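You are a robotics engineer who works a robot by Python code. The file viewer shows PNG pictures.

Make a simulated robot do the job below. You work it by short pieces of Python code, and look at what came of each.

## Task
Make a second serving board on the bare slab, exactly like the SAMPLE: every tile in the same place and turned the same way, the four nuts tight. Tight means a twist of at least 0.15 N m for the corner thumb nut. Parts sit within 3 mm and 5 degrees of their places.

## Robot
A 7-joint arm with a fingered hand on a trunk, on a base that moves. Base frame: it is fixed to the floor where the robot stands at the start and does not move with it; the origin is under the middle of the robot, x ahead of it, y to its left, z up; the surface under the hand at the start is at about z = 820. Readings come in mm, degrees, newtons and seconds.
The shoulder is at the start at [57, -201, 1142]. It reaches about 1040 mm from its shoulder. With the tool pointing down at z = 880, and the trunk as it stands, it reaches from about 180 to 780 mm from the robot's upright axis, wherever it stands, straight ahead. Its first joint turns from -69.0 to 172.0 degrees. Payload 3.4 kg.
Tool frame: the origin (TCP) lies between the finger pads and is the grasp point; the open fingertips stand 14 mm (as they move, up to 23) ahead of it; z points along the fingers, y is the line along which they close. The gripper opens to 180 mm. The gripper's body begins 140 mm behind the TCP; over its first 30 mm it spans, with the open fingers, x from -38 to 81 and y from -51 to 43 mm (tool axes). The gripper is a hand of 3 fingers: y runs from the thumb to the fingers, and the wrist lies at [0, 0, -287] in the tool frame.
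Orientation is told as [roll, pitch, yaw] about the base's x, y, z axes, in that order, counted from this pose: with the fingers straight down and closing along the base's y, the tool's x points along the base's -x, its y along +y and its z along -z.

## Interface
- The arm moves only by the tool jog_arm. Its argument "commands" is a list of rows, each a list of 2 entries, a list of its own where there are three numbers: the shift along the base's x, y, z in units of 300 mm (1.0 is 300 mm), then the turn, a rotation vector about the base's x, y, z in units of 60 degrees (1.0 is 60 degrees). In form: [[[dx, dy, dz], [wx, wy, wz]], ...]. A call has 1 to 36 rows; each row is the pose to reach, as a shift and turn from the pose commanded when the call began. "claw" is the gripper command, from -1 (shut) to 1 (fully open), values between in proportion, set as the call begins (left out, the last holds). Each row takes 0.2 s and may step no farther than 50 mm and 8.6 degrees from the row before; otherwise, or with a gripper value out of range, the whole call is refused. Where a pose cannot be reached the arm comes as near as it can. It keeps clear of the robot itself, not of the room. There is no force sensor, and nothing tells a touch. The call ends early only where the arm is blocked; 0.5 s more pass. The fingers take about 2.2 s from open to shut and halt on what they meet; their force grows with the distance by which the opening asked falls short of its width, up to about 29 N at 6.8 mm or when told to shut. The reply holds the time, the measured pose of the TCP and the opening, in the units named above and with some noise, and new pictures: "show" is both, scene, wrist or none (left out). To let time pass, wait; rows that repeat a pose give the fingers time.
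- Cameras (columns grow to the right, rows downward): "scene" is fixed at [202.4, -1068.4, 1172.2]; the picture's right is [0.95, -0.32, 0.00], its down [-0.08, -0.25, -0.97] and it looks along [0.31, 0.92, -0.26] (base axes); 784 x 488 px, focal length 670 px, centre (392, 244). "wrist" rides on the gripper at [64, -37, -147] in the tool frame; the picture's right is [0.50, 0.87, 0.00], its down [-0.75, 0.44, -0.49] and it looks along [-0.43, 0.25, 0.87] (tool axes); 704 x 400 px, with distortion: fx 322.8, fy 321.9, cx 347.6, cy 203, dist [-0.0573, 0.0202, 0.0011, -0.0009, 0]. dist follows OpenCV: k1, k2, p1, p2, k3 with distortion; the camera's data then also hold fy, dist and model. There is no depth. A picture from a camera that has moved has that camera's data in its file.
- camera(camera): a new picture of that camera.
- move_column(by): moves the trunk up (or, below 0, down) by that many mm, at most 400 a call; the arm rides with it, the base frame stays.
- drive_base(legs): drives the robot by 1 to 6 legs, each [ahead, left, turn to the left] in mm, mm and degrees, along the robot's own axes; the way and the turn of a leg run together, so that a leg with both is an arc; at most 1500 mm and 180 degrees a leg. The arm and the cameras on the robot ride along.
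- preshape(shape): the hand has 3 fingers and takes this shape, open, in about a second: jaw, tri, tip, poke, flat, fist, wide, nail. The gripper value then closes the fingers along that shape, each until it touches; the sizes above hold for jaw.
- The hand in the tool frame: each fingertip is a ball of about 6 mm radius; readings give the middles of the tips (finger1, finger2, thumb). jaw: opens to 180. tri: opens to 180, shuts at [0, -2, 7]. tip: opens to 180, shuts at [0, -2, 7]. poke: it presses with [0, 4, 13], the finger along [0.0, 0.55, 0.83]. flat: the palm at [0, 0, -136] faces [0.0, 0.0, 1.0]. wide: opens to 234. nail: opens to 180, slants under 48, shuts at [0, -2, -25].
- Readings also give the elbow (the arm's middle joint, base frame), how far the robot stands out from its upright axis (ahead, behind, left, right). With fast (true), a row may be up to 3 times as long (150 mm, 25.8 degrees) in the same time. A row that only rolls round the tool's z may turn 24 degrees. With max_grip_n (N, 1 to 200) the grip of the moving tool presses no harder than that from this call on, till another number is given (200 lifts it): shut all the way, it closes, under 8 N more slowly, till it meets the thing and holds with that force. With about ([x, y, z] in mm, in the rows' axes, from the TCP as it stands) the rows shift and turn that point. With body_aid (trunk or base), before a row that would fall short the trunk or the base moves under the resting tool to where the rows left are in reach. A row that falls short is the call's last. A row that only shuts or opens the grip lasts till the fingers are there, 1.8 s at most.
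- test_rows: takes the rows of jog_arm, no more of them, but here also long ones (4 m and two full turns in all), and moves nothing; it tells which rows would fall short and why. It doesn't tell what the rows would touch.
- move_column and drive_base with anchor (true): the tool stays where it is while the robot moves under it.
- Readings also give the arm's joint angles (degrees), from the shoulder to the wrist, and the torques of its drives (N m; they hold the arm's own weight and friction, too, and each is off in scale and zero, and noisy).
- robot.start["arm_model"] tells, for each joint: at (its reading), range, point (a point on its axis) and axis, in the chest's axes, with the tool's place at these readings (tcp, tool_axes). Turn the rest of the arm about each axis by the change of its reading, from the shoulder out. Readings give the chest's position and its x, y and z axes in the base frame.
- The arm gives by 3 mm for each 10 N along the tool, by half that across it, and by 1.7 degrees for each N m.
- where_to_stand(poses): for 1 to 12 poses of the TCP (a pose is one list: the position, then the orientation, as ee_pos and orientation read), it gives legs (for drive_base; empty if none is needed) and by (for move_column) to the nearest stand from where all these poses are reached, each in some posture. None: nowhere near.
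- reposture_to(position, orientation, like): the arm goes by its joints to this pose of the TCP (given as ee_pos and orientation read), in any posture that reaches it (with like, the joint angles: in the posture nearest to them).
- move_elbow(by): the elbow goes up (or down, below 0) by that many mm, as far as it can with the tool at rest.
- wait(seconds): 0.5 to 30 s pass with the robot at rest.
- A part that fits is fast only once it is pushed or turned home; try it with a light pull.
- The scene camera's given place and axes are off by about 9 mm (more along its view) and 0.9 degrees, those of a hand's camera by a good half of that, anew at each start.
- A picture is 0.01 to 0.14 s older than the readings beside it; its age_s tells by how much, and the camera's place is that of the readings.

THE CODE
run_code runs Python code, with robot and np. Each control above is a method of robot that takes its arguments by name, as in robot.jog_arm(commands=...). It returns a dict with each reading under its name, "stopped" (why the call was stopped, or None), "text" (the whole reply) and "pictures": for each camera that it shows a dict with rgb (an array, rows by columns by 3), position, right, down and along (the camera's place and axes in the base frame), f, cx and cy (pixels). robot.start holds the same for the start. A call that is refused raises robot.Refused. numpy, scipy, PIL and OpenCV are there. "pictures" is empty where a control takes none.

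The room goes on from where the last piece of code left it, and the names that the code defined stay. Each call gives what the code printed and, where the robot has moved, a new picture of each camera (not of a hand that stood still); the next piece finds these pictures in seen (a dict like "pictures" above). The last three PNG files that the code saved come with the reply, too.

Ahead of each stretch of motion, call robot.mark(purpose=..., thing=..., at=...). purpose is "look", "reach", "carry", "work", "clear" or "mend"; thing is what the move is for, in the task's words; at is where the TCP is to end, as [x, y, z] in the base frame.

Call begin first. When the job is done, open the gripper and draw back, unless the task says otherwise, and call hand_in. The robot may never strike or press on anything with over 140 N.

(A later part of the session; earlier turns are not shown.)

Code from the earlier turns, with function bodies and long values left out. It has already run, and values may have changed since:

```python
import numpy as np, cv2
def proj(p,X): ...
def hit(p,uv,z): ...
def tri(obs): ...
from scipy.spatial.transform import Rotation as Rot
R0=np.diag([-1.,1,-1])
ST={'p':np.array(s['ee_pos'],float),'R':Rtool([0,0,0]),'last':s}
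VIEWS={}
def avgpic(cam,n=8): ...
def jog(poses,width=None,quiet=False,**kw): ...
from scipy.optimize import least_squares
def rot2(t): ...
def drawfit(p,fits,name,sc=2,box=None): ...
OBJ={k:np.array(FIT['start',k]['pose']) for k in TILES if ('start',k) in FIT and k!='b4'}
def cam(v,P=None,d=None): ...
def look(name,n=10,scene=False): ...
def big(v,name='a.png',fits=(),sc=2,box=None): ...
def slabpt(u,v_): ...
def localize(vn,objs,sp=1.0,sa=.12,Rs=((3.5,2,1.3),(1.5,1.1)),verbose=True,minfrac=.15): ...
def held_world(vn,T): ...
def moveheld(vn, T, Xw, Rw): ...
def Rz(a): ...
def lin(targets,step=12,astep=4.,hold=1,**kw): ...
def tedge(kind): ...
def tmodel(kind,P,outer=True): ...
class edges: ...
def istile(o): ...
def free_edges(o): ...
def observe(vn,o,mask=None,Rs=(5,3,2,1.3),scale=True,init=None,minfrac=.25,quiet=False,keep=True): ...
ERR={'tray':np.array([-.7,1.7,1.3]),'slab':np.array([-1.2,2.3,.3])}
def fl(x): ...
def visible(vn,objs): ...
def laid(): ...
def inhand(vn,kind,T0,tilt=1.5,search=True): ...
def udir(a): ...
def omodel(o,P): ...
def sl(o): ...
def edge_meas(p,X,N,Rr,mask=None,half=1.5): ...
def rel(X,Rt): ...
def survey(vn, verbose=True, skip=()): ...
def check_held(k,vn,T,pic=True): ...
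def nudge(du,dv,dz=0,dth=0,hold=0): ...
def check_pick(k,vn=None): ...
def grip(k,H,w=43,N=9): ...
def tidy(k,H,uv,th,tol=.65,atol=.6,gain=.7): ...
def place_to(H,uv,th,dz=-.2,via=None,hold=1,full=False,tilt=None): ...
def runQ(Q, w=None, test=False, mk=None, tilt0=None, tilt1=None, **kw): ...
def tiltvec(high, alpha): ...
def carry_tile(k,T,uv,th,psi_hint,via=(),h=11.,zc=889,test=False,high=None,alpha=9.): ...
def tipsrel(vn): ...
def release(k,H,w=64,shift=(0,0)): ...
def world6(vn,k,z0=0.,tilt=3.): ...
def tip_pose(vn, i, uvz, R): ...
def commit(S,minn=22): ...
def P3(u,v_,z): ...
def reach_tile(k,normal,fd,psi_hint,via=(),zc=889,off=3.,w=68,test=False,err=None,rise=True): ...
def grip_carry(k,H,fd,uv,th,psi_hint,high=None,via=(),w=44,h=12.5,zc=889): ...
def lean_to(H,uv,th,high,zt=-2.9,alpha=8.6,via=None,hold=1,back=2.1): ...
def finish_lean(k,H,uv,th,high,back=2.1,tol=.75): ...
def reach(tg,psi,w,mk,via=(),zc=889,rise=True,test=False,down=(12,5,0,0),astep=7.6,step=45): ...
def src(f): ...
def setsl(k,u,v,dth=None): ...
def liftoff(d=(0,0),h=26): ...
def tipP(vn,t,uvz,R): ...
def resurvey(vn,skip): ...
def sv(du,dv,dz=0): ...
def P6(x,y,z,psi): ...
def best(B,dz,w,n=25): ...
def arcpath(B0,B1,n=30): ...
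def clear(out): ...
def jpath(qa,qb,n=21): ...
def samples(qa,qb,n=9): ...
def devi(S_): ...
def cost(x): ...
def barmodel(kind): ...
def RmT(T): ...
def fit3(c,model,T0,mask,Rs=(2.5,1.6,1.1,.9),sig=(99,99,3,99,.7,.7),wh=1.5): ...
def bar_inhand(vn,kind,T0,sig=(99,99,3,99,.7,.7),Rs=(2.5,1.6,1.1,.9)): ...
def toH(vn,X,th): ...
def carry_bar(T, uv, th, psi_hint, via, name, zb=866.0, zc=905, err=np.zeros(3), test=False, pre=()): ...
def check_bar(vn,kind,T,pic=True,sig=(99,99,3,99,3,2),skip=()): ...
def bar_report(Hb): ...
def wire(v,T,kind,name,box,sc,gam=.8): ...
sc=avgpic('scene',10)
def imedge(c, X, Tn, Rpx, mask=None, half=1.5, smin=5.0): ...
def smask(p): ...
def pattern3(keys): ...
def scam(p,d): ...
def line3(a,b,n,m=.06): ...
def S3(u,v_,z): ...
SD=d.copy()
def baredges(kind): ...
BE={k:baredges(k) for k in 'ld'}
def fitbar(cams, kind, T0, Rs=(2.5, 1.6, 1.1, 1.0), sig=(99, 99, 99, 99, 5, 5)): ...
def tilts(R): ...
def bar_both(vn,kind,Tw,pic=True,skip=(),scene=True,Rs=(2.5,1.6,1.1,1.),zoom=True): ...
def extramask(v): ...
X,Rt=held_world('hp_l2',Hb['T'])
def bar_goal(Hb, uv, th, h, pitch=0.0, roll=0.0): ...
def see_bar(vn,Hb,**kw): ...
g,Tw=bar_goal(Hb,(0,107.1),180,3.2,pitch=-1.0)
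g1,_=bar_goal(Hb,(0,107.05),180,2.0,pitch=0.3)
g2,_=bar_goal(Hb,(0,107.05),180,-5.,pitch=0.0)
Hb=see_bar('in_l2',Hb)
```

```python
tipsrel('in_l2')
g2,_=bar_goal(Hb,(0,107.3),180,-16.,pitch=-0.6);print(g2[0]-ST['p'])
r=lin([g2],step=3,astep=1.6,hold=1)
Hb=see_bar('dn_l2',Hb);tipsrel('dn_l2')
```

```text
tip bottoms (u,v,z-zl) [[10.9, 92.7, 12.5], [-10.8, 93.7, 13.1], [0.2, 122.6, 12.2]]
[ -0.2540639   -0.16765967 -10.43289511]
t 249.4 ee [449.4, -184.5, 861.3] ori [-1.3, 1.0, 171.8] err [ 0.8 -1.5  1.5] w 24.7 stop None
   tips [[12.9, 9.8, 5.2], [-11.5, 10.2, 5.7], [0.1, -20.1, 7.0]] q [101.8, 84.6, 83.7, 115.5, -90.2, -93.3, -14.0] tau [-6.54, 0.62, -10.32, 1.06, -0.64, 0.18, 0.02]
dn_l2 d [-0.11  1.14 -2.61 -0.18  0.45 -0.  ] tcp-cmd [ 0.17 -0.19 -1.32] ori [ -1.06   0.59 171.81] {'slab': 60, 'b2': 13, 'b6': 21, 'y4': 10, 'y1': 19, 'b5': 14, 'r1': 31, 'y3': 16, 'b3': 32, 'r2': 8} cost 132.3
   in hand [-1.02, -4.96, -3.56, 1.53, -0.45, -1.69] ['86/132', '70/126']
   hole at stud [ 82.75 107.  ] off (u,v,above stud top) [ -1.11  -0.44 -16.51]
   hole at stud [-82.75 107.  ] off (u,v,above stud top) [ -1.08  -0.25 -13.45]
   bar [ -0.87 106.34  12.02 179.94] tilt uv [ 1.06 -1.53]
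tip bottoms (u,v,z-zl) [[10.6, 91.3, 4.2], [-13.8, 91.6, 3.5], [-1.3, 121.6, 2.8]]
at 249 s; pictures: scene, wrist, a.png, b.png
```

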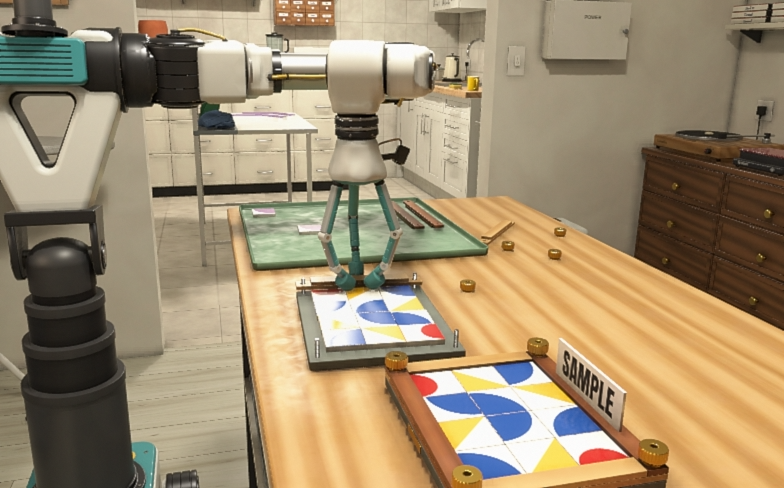

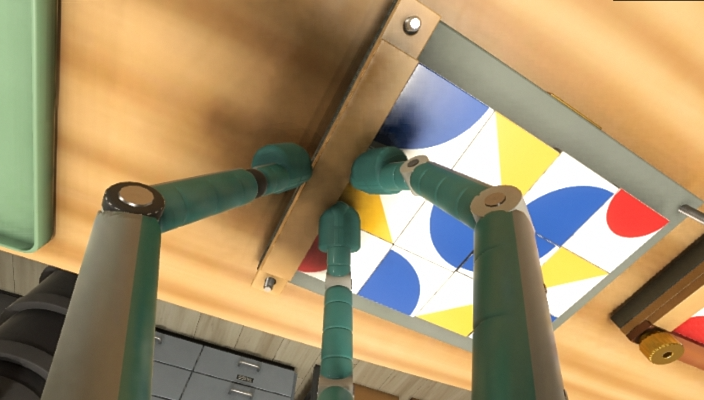

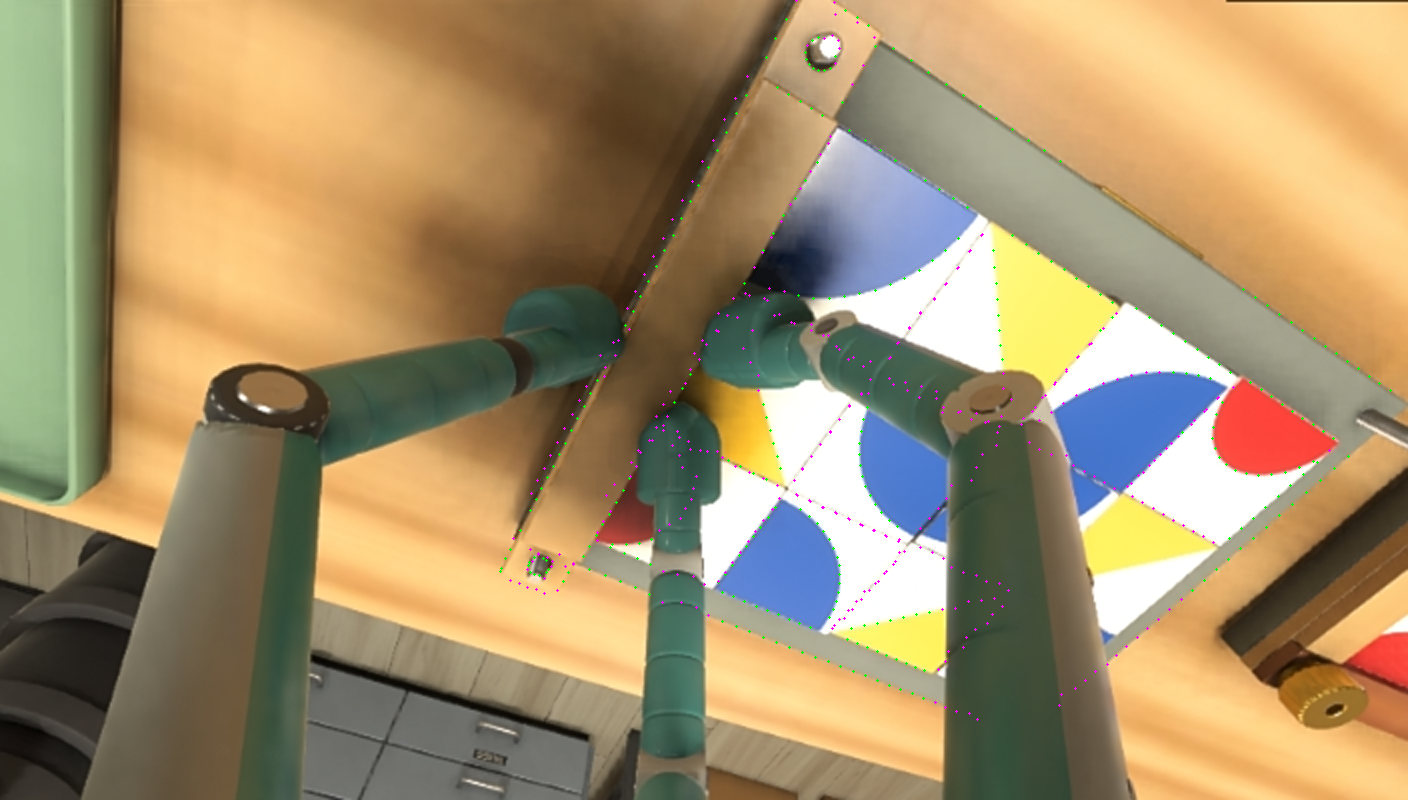

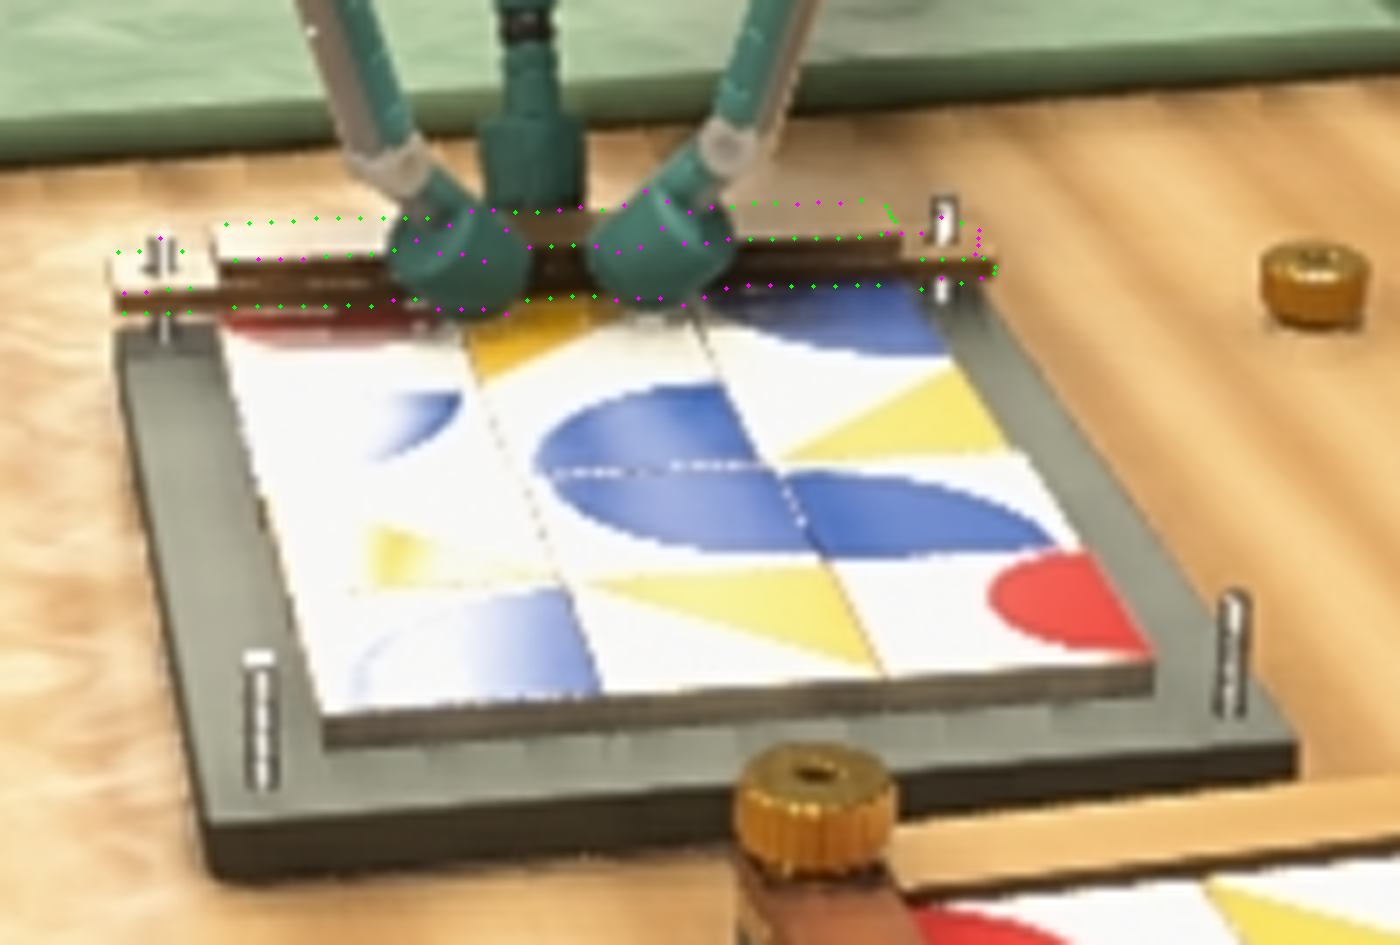

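```python
p0=ST['p'].copy();R1=ST['R']
r=jog([(p0+sv(.8,1.2,0),R1),(p0+sv(.8,1.2,-1.2),R1),(p0+sv(.8,1.2,-2.6),R1),(p0+sv(.8,1.2,-2.6),R1)])
robot.mark(purpose='clear',thing='light frame bar',at=fl(ST['p']+[0,0,40]))
r=jog([(ST['p'],ST['R'])],width=45,max_grip_n=200)
v=look('rl_l2',12);Hb=bar_both('rl_l2','l',np.r_[slabpt(0,107),847,OBJ['slab'][2]+180,0,0])
F,S=survey('rl_l2')
```

```text
t 250.7 ee [449.1, -182.2, 858.6] ori [-1.6, 1.1, 171.8] err [-0.5 -0.3  1.4] w 22.0 stop None
   tips [[13.2, 8.9, 7.8], [-12.1, 9.1, 7.4], [-0.4, -16.9, 6.5]] q [102.0, 84.6, 83.9, 115.5, -90.1, -93.3, -13.9] tau [-5.69, -0.73, -9.4, 1.19, -0.74, -0.38, 0.09]
t 251.7 ee [448.4, -180.9, 856.7] ori [-1.7, 0.9, 171.7] err [-1.2  1.  -0.5] w 45.6 stop None
   tips [[25.3, 14.0, 7.8], [-25.0, 14.0, 7.8], [0.5, -29.2, 6.7]] q [102.0, 84.5, 83.9, 115.5, -90.1, -93.3, -13.8] tau [-7.0, -0.14, -10.7, 0.94, -0.64, 0.28, -0.02]
rl_l2 d [ 1.31  0.33 -0.79 -0.11  0.3   0.04] tcp-cmd [ 0.08  1.08 -1.3 ] ori [ -1.52   0.67 171.78] {'slab': 62, 'b2': 19, 'b6': 23, 'y2': 11, 'y4': 17, 'y1': 16, 'b5': 16, 'r1': 32, 'y3': 19, 'b3': 32, 'r2': 8} cost 185.5
   in hand [-0.37, -3.73, -9.4, 1.74, 1.7, -0.43] ['97/125', '71/126']
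   hole at stud [ 82.75 107.  ] off (u,v,above stud top) [ -0.86   0.87 -23.08]
   hole at stud [-82.75 107.  ] off (u,v,above stud top) [ -0.86   0.57 -23.74]
   bar [  -0.91  107.76    3.6  -179.9 ] tilt uv [-0.23  0.19]
rl_l2 d [ 1.38  0.41 -0.7  -0.1   0.29  0.01] tcp-cmd [ 0.16  1.15 -1.2 ] ori [ -1.54   0.68 171.76] {'slab': 67, 'b2': 19, 'b6': 23, 'y2': 11, 'y4': 22, 'y1': 16, 'b5': 16, 'r1': 31, 'y3': 24, 'b3': 32, 'r2': 12} cost 203.4
    b2 [-0.9, 24.9, -0.5] n19 | b6 [47.7, 73.6, -0.7] n19 | y4 [-0.7, 72.5, -0.2] n22 | y1 [47.3, 23.2, -0.6] n16 | b5 [48.4, -24.5, -0.7] n16 | r1 [48.9, -72.6, -0.5] n32 | y3 [-47.9, -23.4, -0.5] n24 | b3 [-48.8, 24.8, -0.5] n32
at 252 s; pictures: scene, wrist, a.png, b.png
```

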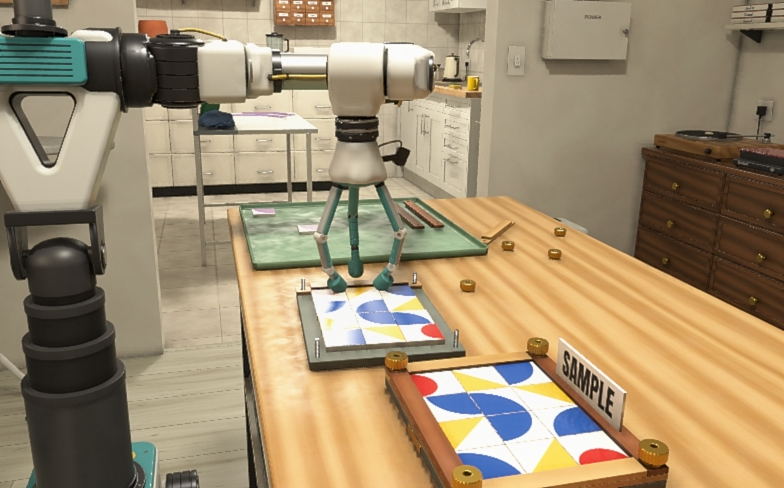

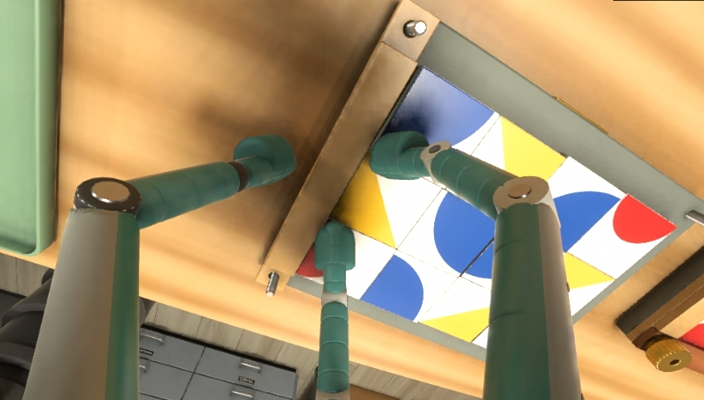

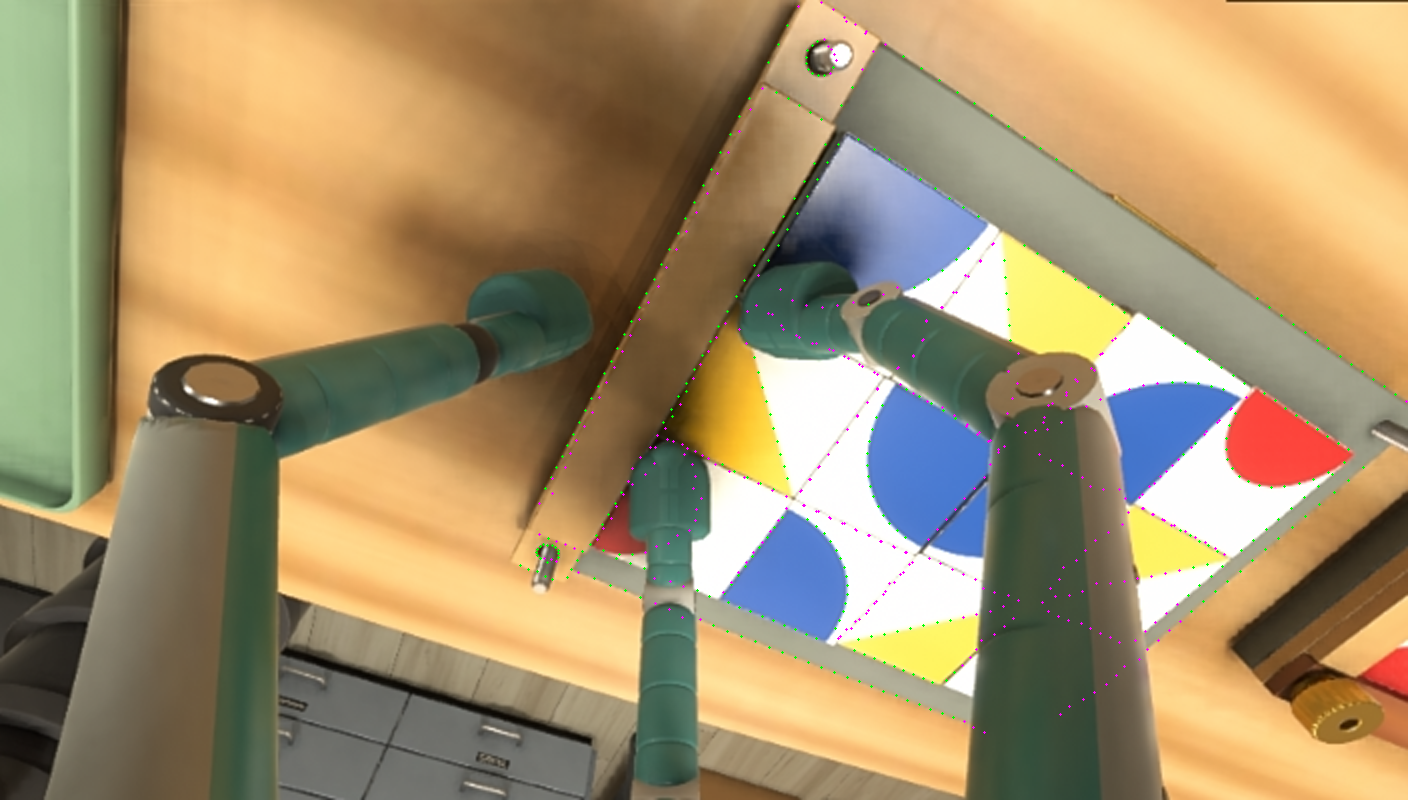

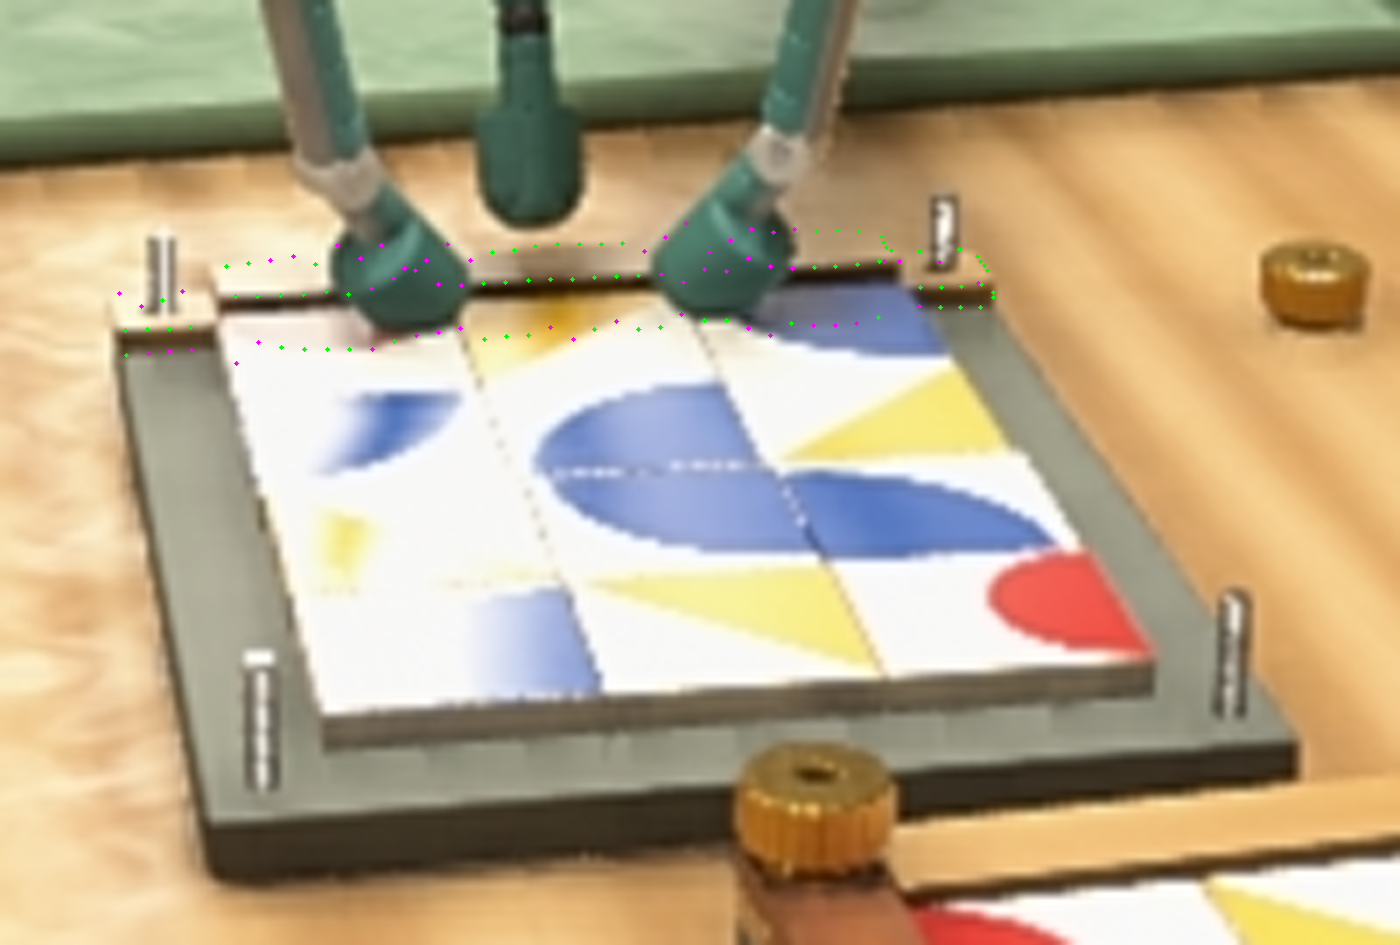

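```python
BARS={'l2':Hb['Tw'].copy()}
c=cam(VIEWS['h_l2']);print('far hole of l1 seen from h_l2',hit(c,np.array([97.5,105.5]),826.8).round(1))
Tb=np.array([818.2,104.2,832.8,46.2-180]);psi=-133.8
ERR['far']=np.array([-0.5,-1.0,0.3])
tg=np.r_[Tb[:2]+6.3*udir(psi+90),Tb[2]+3.0]-ERR['far']
r=reach(tg,psi,46,('reach','light frame bar',tg),via=[(620,-60)],zc=895)
v=look('pk_l1',10);Hb=bar_inhand('pk_l1','l',toH('pk_l1',Tb[:3],Tb[3]),sig=(99,99,3,99,.2,.2),Rs=(4,2.5,1.5,1,.9));big(v,'a.png',[Hb])
```

```text
far hole of l1 seen from h_l2 [875.4 163.3 826.8]
t 256.5 ee [822.4, 100.9, 834.8] ori [-0.3, 0.0, -134.0] err [-0.8  0.1 -0.7] w 46.5 stop None
   tips [[25.3, 14.0, 7.8], [-26.1, 15.1, 6.8], [0.5, -29.2, 6.7]] q [94.7, 52.4, 91.1, 71.2, -87.7, -90.5, 8.2] tau [7.84, 3.26, -11.54, 1.26, -0.59, 0.15, -0.02]
bar in hand [2.21, -4.48, -1.51, 0.04, -0.0, 0.01] 90 98 [16, 16] 0.15
at 257 s; pictures: scene, wrist, a.png
```

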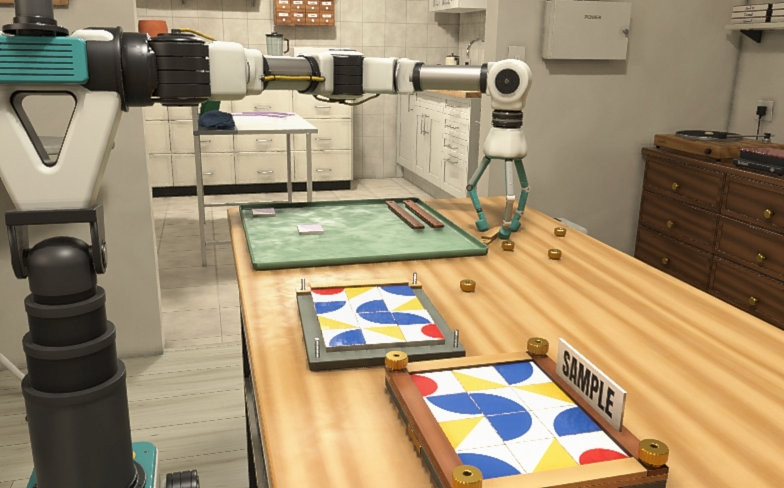

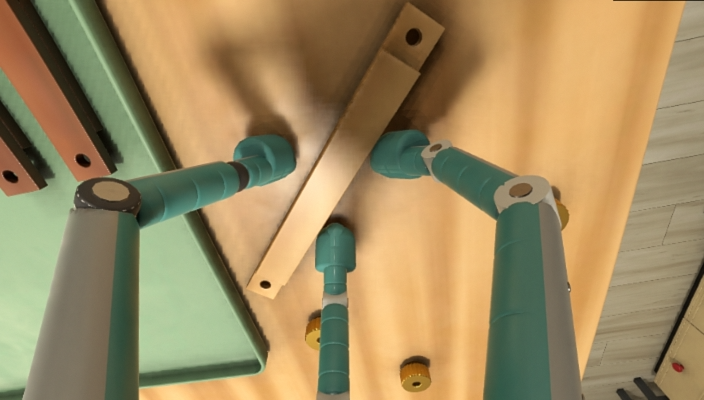

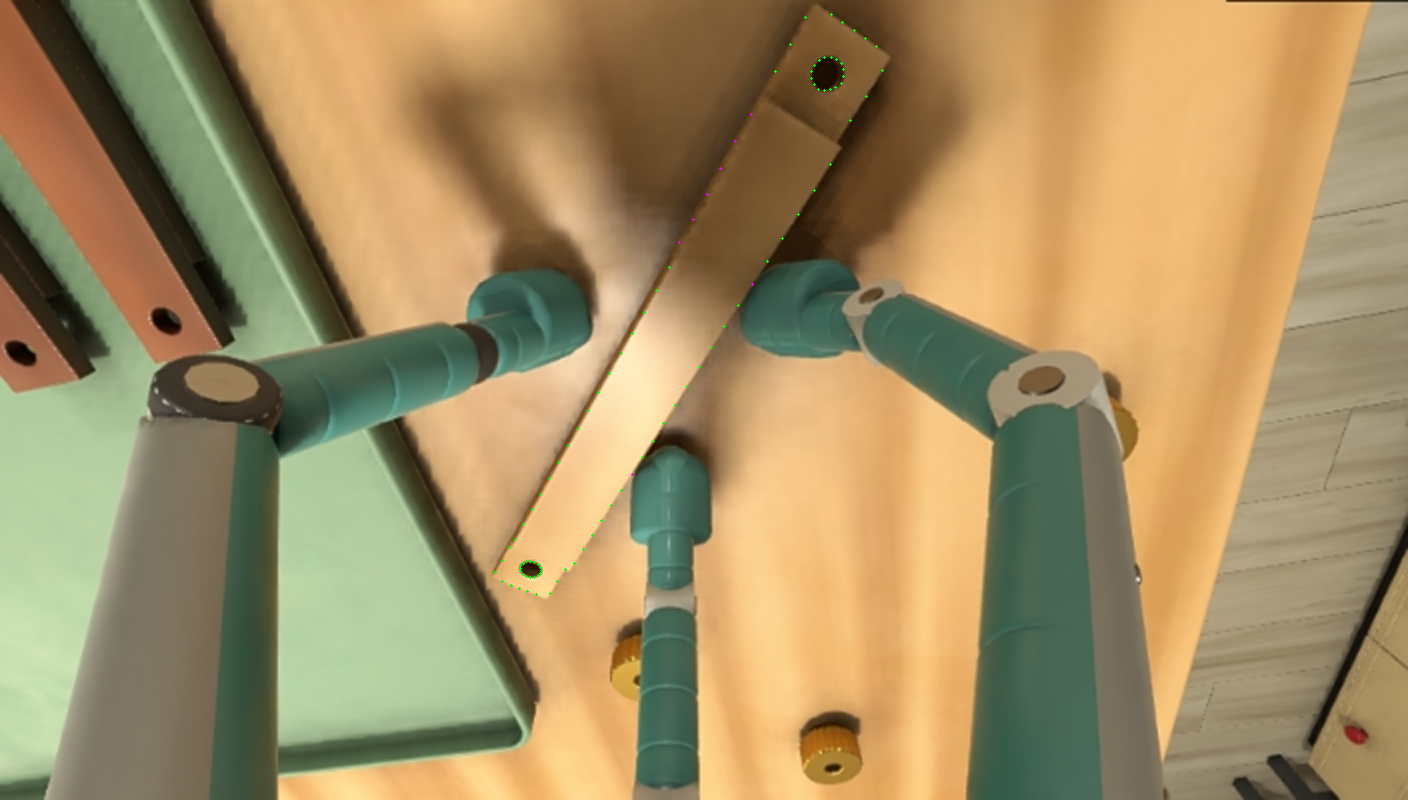

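```python
r=jog([(ST['p']+Rz(ST['yaw'])@[2,1,1.7],ST['R'])])
r=jog([(ST['p'],ST['R'])],width=25,max_grip_n=9)
v=look('g_l1',10);T0=np.array([.3,-5.3,-3,0,0,0]);Hb=bar_inhand('g_l1','l',T0,sig=(99,99,2,99,.5,.3),Rs=(3.5,2.5,1.5,1,.9))
t=np.array(r['fingertips'])@R0;L=(t[:,:2]-Hb['T'][:2])@rot2(Hb['T'][3]);pen=16-abs(L[:,1]);print('pad depth',pen.round(1))
if pen.min()>.7 and Hb['T'][2]>-4.5:
    T=Hb['T'].copy();T[4:]=0;T[2]=min(T[2],-3)
    r=carry_bar(T,(0,-107),180,-186,[(620,-120)],'light frame bar',zb=865.5,err=np.array([1.3,.5,-1.8]),pre=(4,11,20))
    v=look('hp_l1',12);X,Rt=held_world('hp_l1',T);e=Rot.from_matrix(Rt).as_euler('ZYX',degrees=True)
    Hb=bar_both('hp_l1','l',np.r_[X,e[0],e[2],e[1]],Rs=(4.5,3.5,2.5,1.6,1.1,1.));wire(v,Hb['T'],'l','c.png',(350,0,460,100),7)
```

```text
t 257.2 ee [821.4, 98.6, 836.7] ori [-0.3, 0.0, -134.0] err [-1.2 -0.1 -0.5] w 46.5 stop None
   tips [[25.3, 14.0, 7.8], [-26.1, 15.1, 6.8], [0.5, -29.2, 6.7]] q [94.7, 52.7, 90.8, 71.2, -87.7, -90.7, 8.0] tau [8.4, 3.12, -10.78, 1.98, -0.62, 0.09, 0.0]
t 258.7 ee [820.9, 98.1, 837.0] ori [-0.3, 0.0, -134.0] err [-1.7 -0.6 -0.2] w 24.9 stop None
   tips [[6.7, 8.2, 3.9], [-7.0, 8.2, 4.5], [0.0, -19.3, 6.0]] q [94.8, 52.7, 90.8, 71.3, -87.7, -90.7, 7.9] tau [7.84, 2.93, -10.52, 1.26, -0.65, 0.17, 0.03]
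bar in hand [-0.14, -5.46, -3.45, -0.04, 0.38, 0.06] 78 98 [16, 16] 0.16
pad depth [2.3 2.3 2.2]
t 264.5 ee [424.8, -397.2, 882.1] ori [0.2, -0.2, 173.4] err [-0.2 -0.8 -0.7] w 24.0 stop None
   tips [[15.5, 9.7, 7.3], [-14.2, 9.8, 7.1], [0.0, -19.1, 7.3]] q [99.9, 114.2, 81.1, 79.3, -87.5, -96.1, -8.7] tau [-18.04, -0.09, -11.04, 1.69, -0.74, 0.05, 0.02]
hp_l1 d [ 2.37  1.23  0.31 -0.7   0.21  0.21] tcp-cmd [ 2.12  0.2  -0.28] ori [  0.89  -0.33 173.64] {'b2': 17, 'b1': 14, 'y2': 32, 'y4': 9, 'b5': 8, 'r1': 28, 'y3': 14, 'b3': 32, 'b4': 24} cost 253.4
   in hand [3.0, -5.82, -4.25, -1.24, 17.23, 0.59] ['25/84', '45/88']
   hole at stud [  82.75 -107.  ] off (u,v,above stud top) [-2.29 -5.03  9.68]
   hole at stud [ -82.75 -107.  ] off (u,v,above stud top) [-2.25 -2.27  7.82]
   bar [  -2.34 -106.92   35.16  179.04] tilt uv [-0.32 17.82]
at 265 s; pictures: scene, wrist, a.png, b.png, c.png
```

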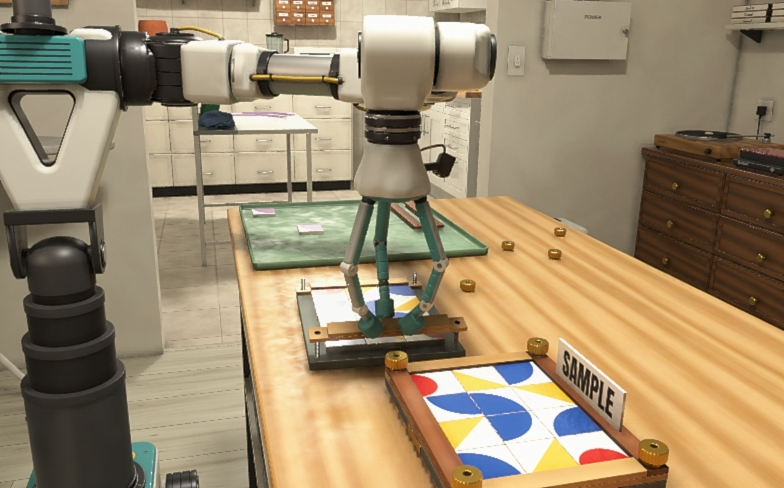

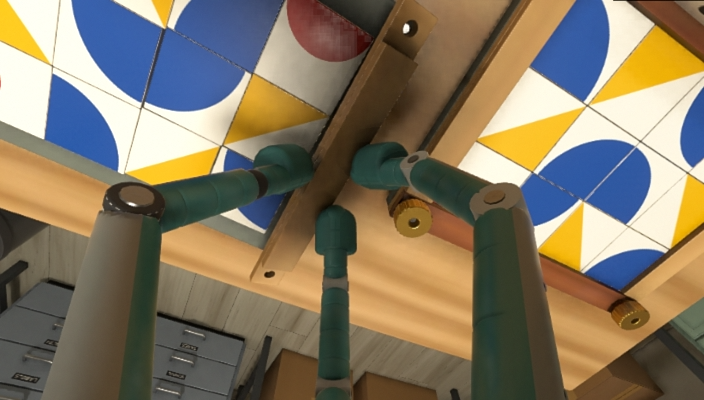

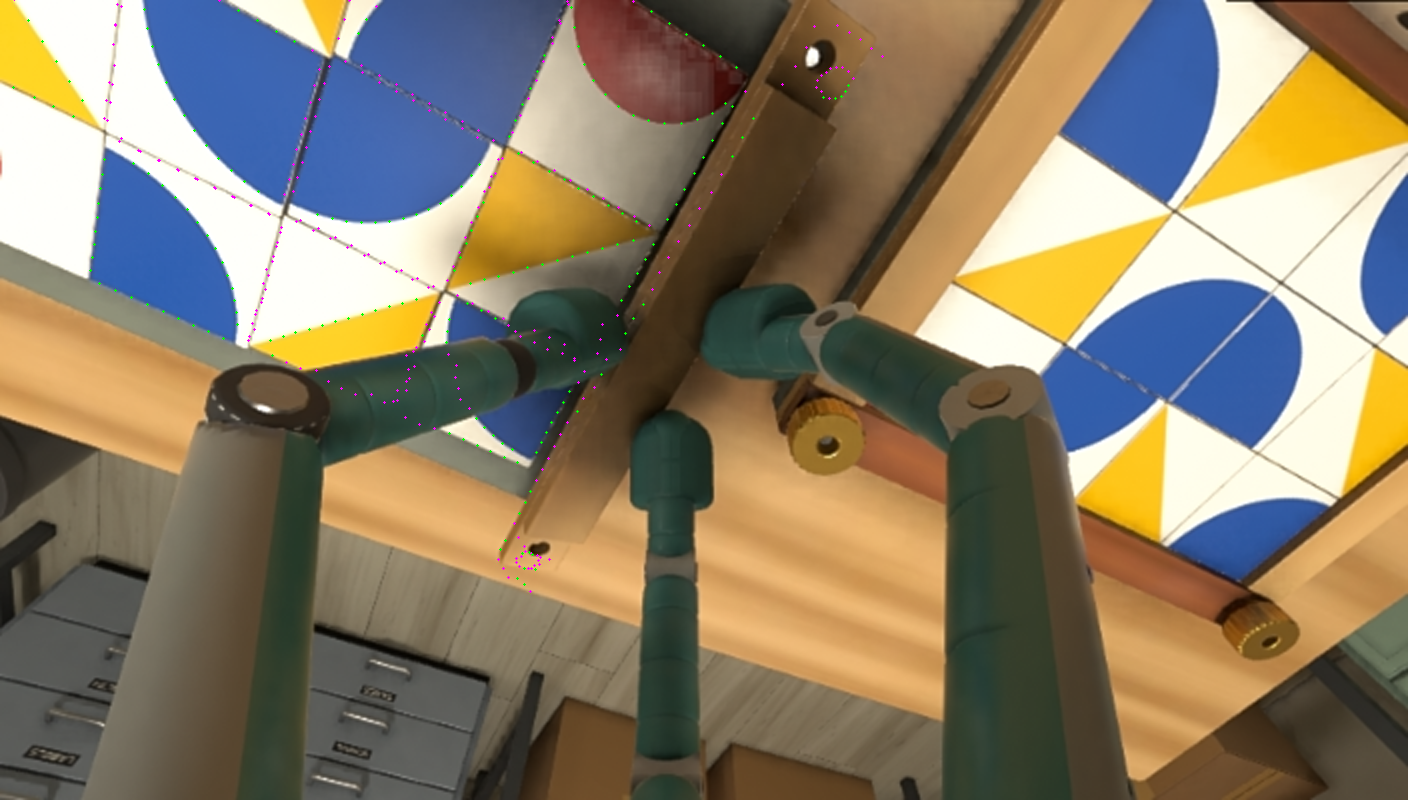

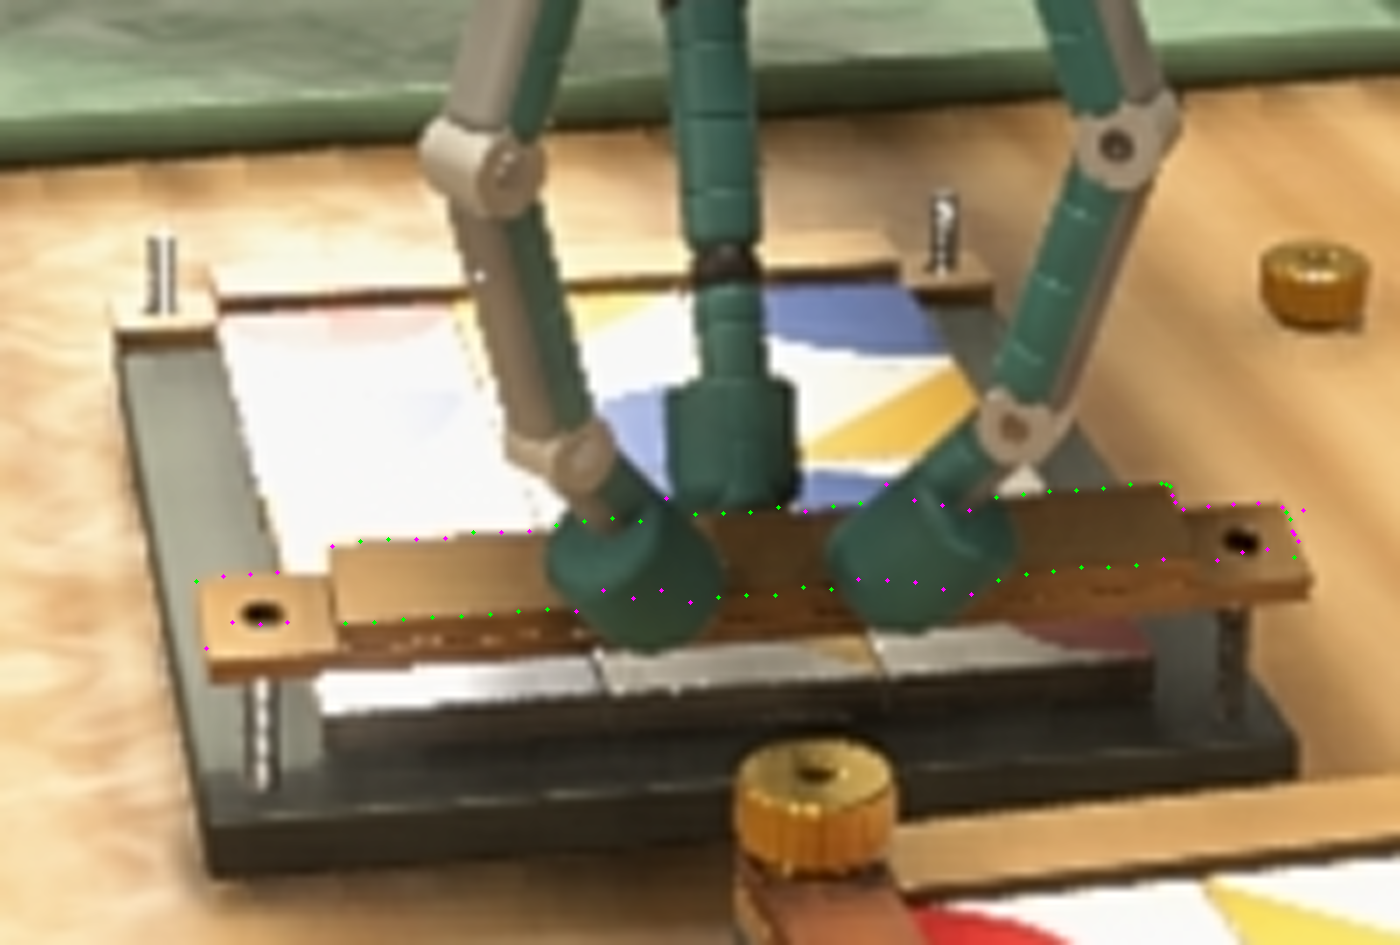

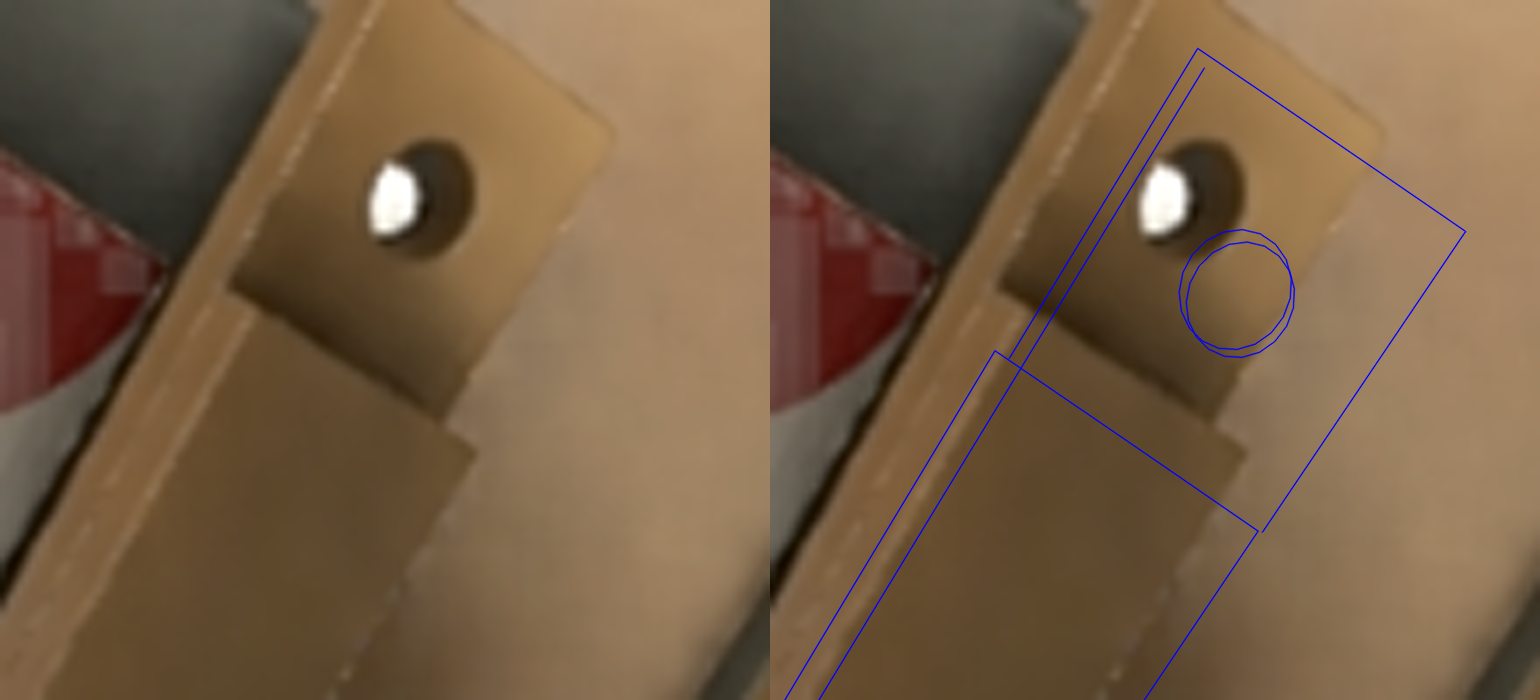

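```python
def init_from_holes(vn,kind,wf,wn,sf,sn,roll=0):
    # holes at the bar's -x end (f) and +x end (n): wrist and scene pixels
    v=VIEWS[vn];c=cam(v);sc=scam(v['scene'],SD)
    A,ea=tri([(c,np.array(wf)),(sc,np.array(sf))]);B,eb=tri([(c,np.array(wn)),(sc,np.array(sn))]);d=B-A;print(A.round(1),B.round(1),np.linalg.norm(d).round(1),ea,eb)
    yaw=np.degrees(np.arctan2(d[1],d[0]));pit=-np.degrees(np.arcsin(d[2]/np.linalg.norm(d)));R=Rot.from_euler('ZYX',[yaw,pit,roll],degrees=True).as_matrix()
    return np.r_[(A+B)/2+R@[0,0,6. if kind=='l' else 0.],yaw,roll,pit]
Tw=init_from_holes('hp_l1','l',(409.5,28.1),(269,274),(456.8,322.0),(316.9,332.1),roll=-13)
Hb=bar_both('hp_l1','l',Tw,Rs=(2.5,1.6,1.1,1.));wire(VIEWS['hp_l1'],Hb['T'],'l','c.png',(350,0,460,100),7);tipsrel('hp_l1')
```

```text
[ 510.1 -398.8  867.1] [ 344.9 -383.1  867.4] 165.9 [array([-0.4,  0.4]), array([ 0.2, -0. ])] [array([-0.1,  0.1]), array([0., 0.])]
hp_l1 d [ 2.31  1.19  0.29 -0.67  0.18  0.19] tcp-cmd [ 2.07  0.16 -0.29] ori [  0.87  -0.31 173.62] {'b2': 17, 'b1': 14, 'y2': 32, 'y4': 9, 'b5': 8, 'r1': 23, 'y3': 14, 'b3': 32, 'b4': 24} cost 254.1
   in hand [-0.51, -3.15, -9.08, 0.82, -20.03, -0.12] ['134/169', '80/128']
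   hole at stud [  82.75 -107.  ] off (u,v,above stud top) [1.01 2.63 3.77]
   hole at stud [ -82.75 -107.  ] off (u,v,above stud top) [ 1.03 -0.14  4.22]
   bar [   1.12 -109.69   30.33 -179.04] tilt uv [  0.46 -18.81]
tip bottoms (u,v,z-zl) [[16.2, -122.5, 26.2], [-13.5, -122.7, 26.6], [0.6, -93.7, 25.9]]
at 265 s; pictures: a.png, b.png, c.png
```

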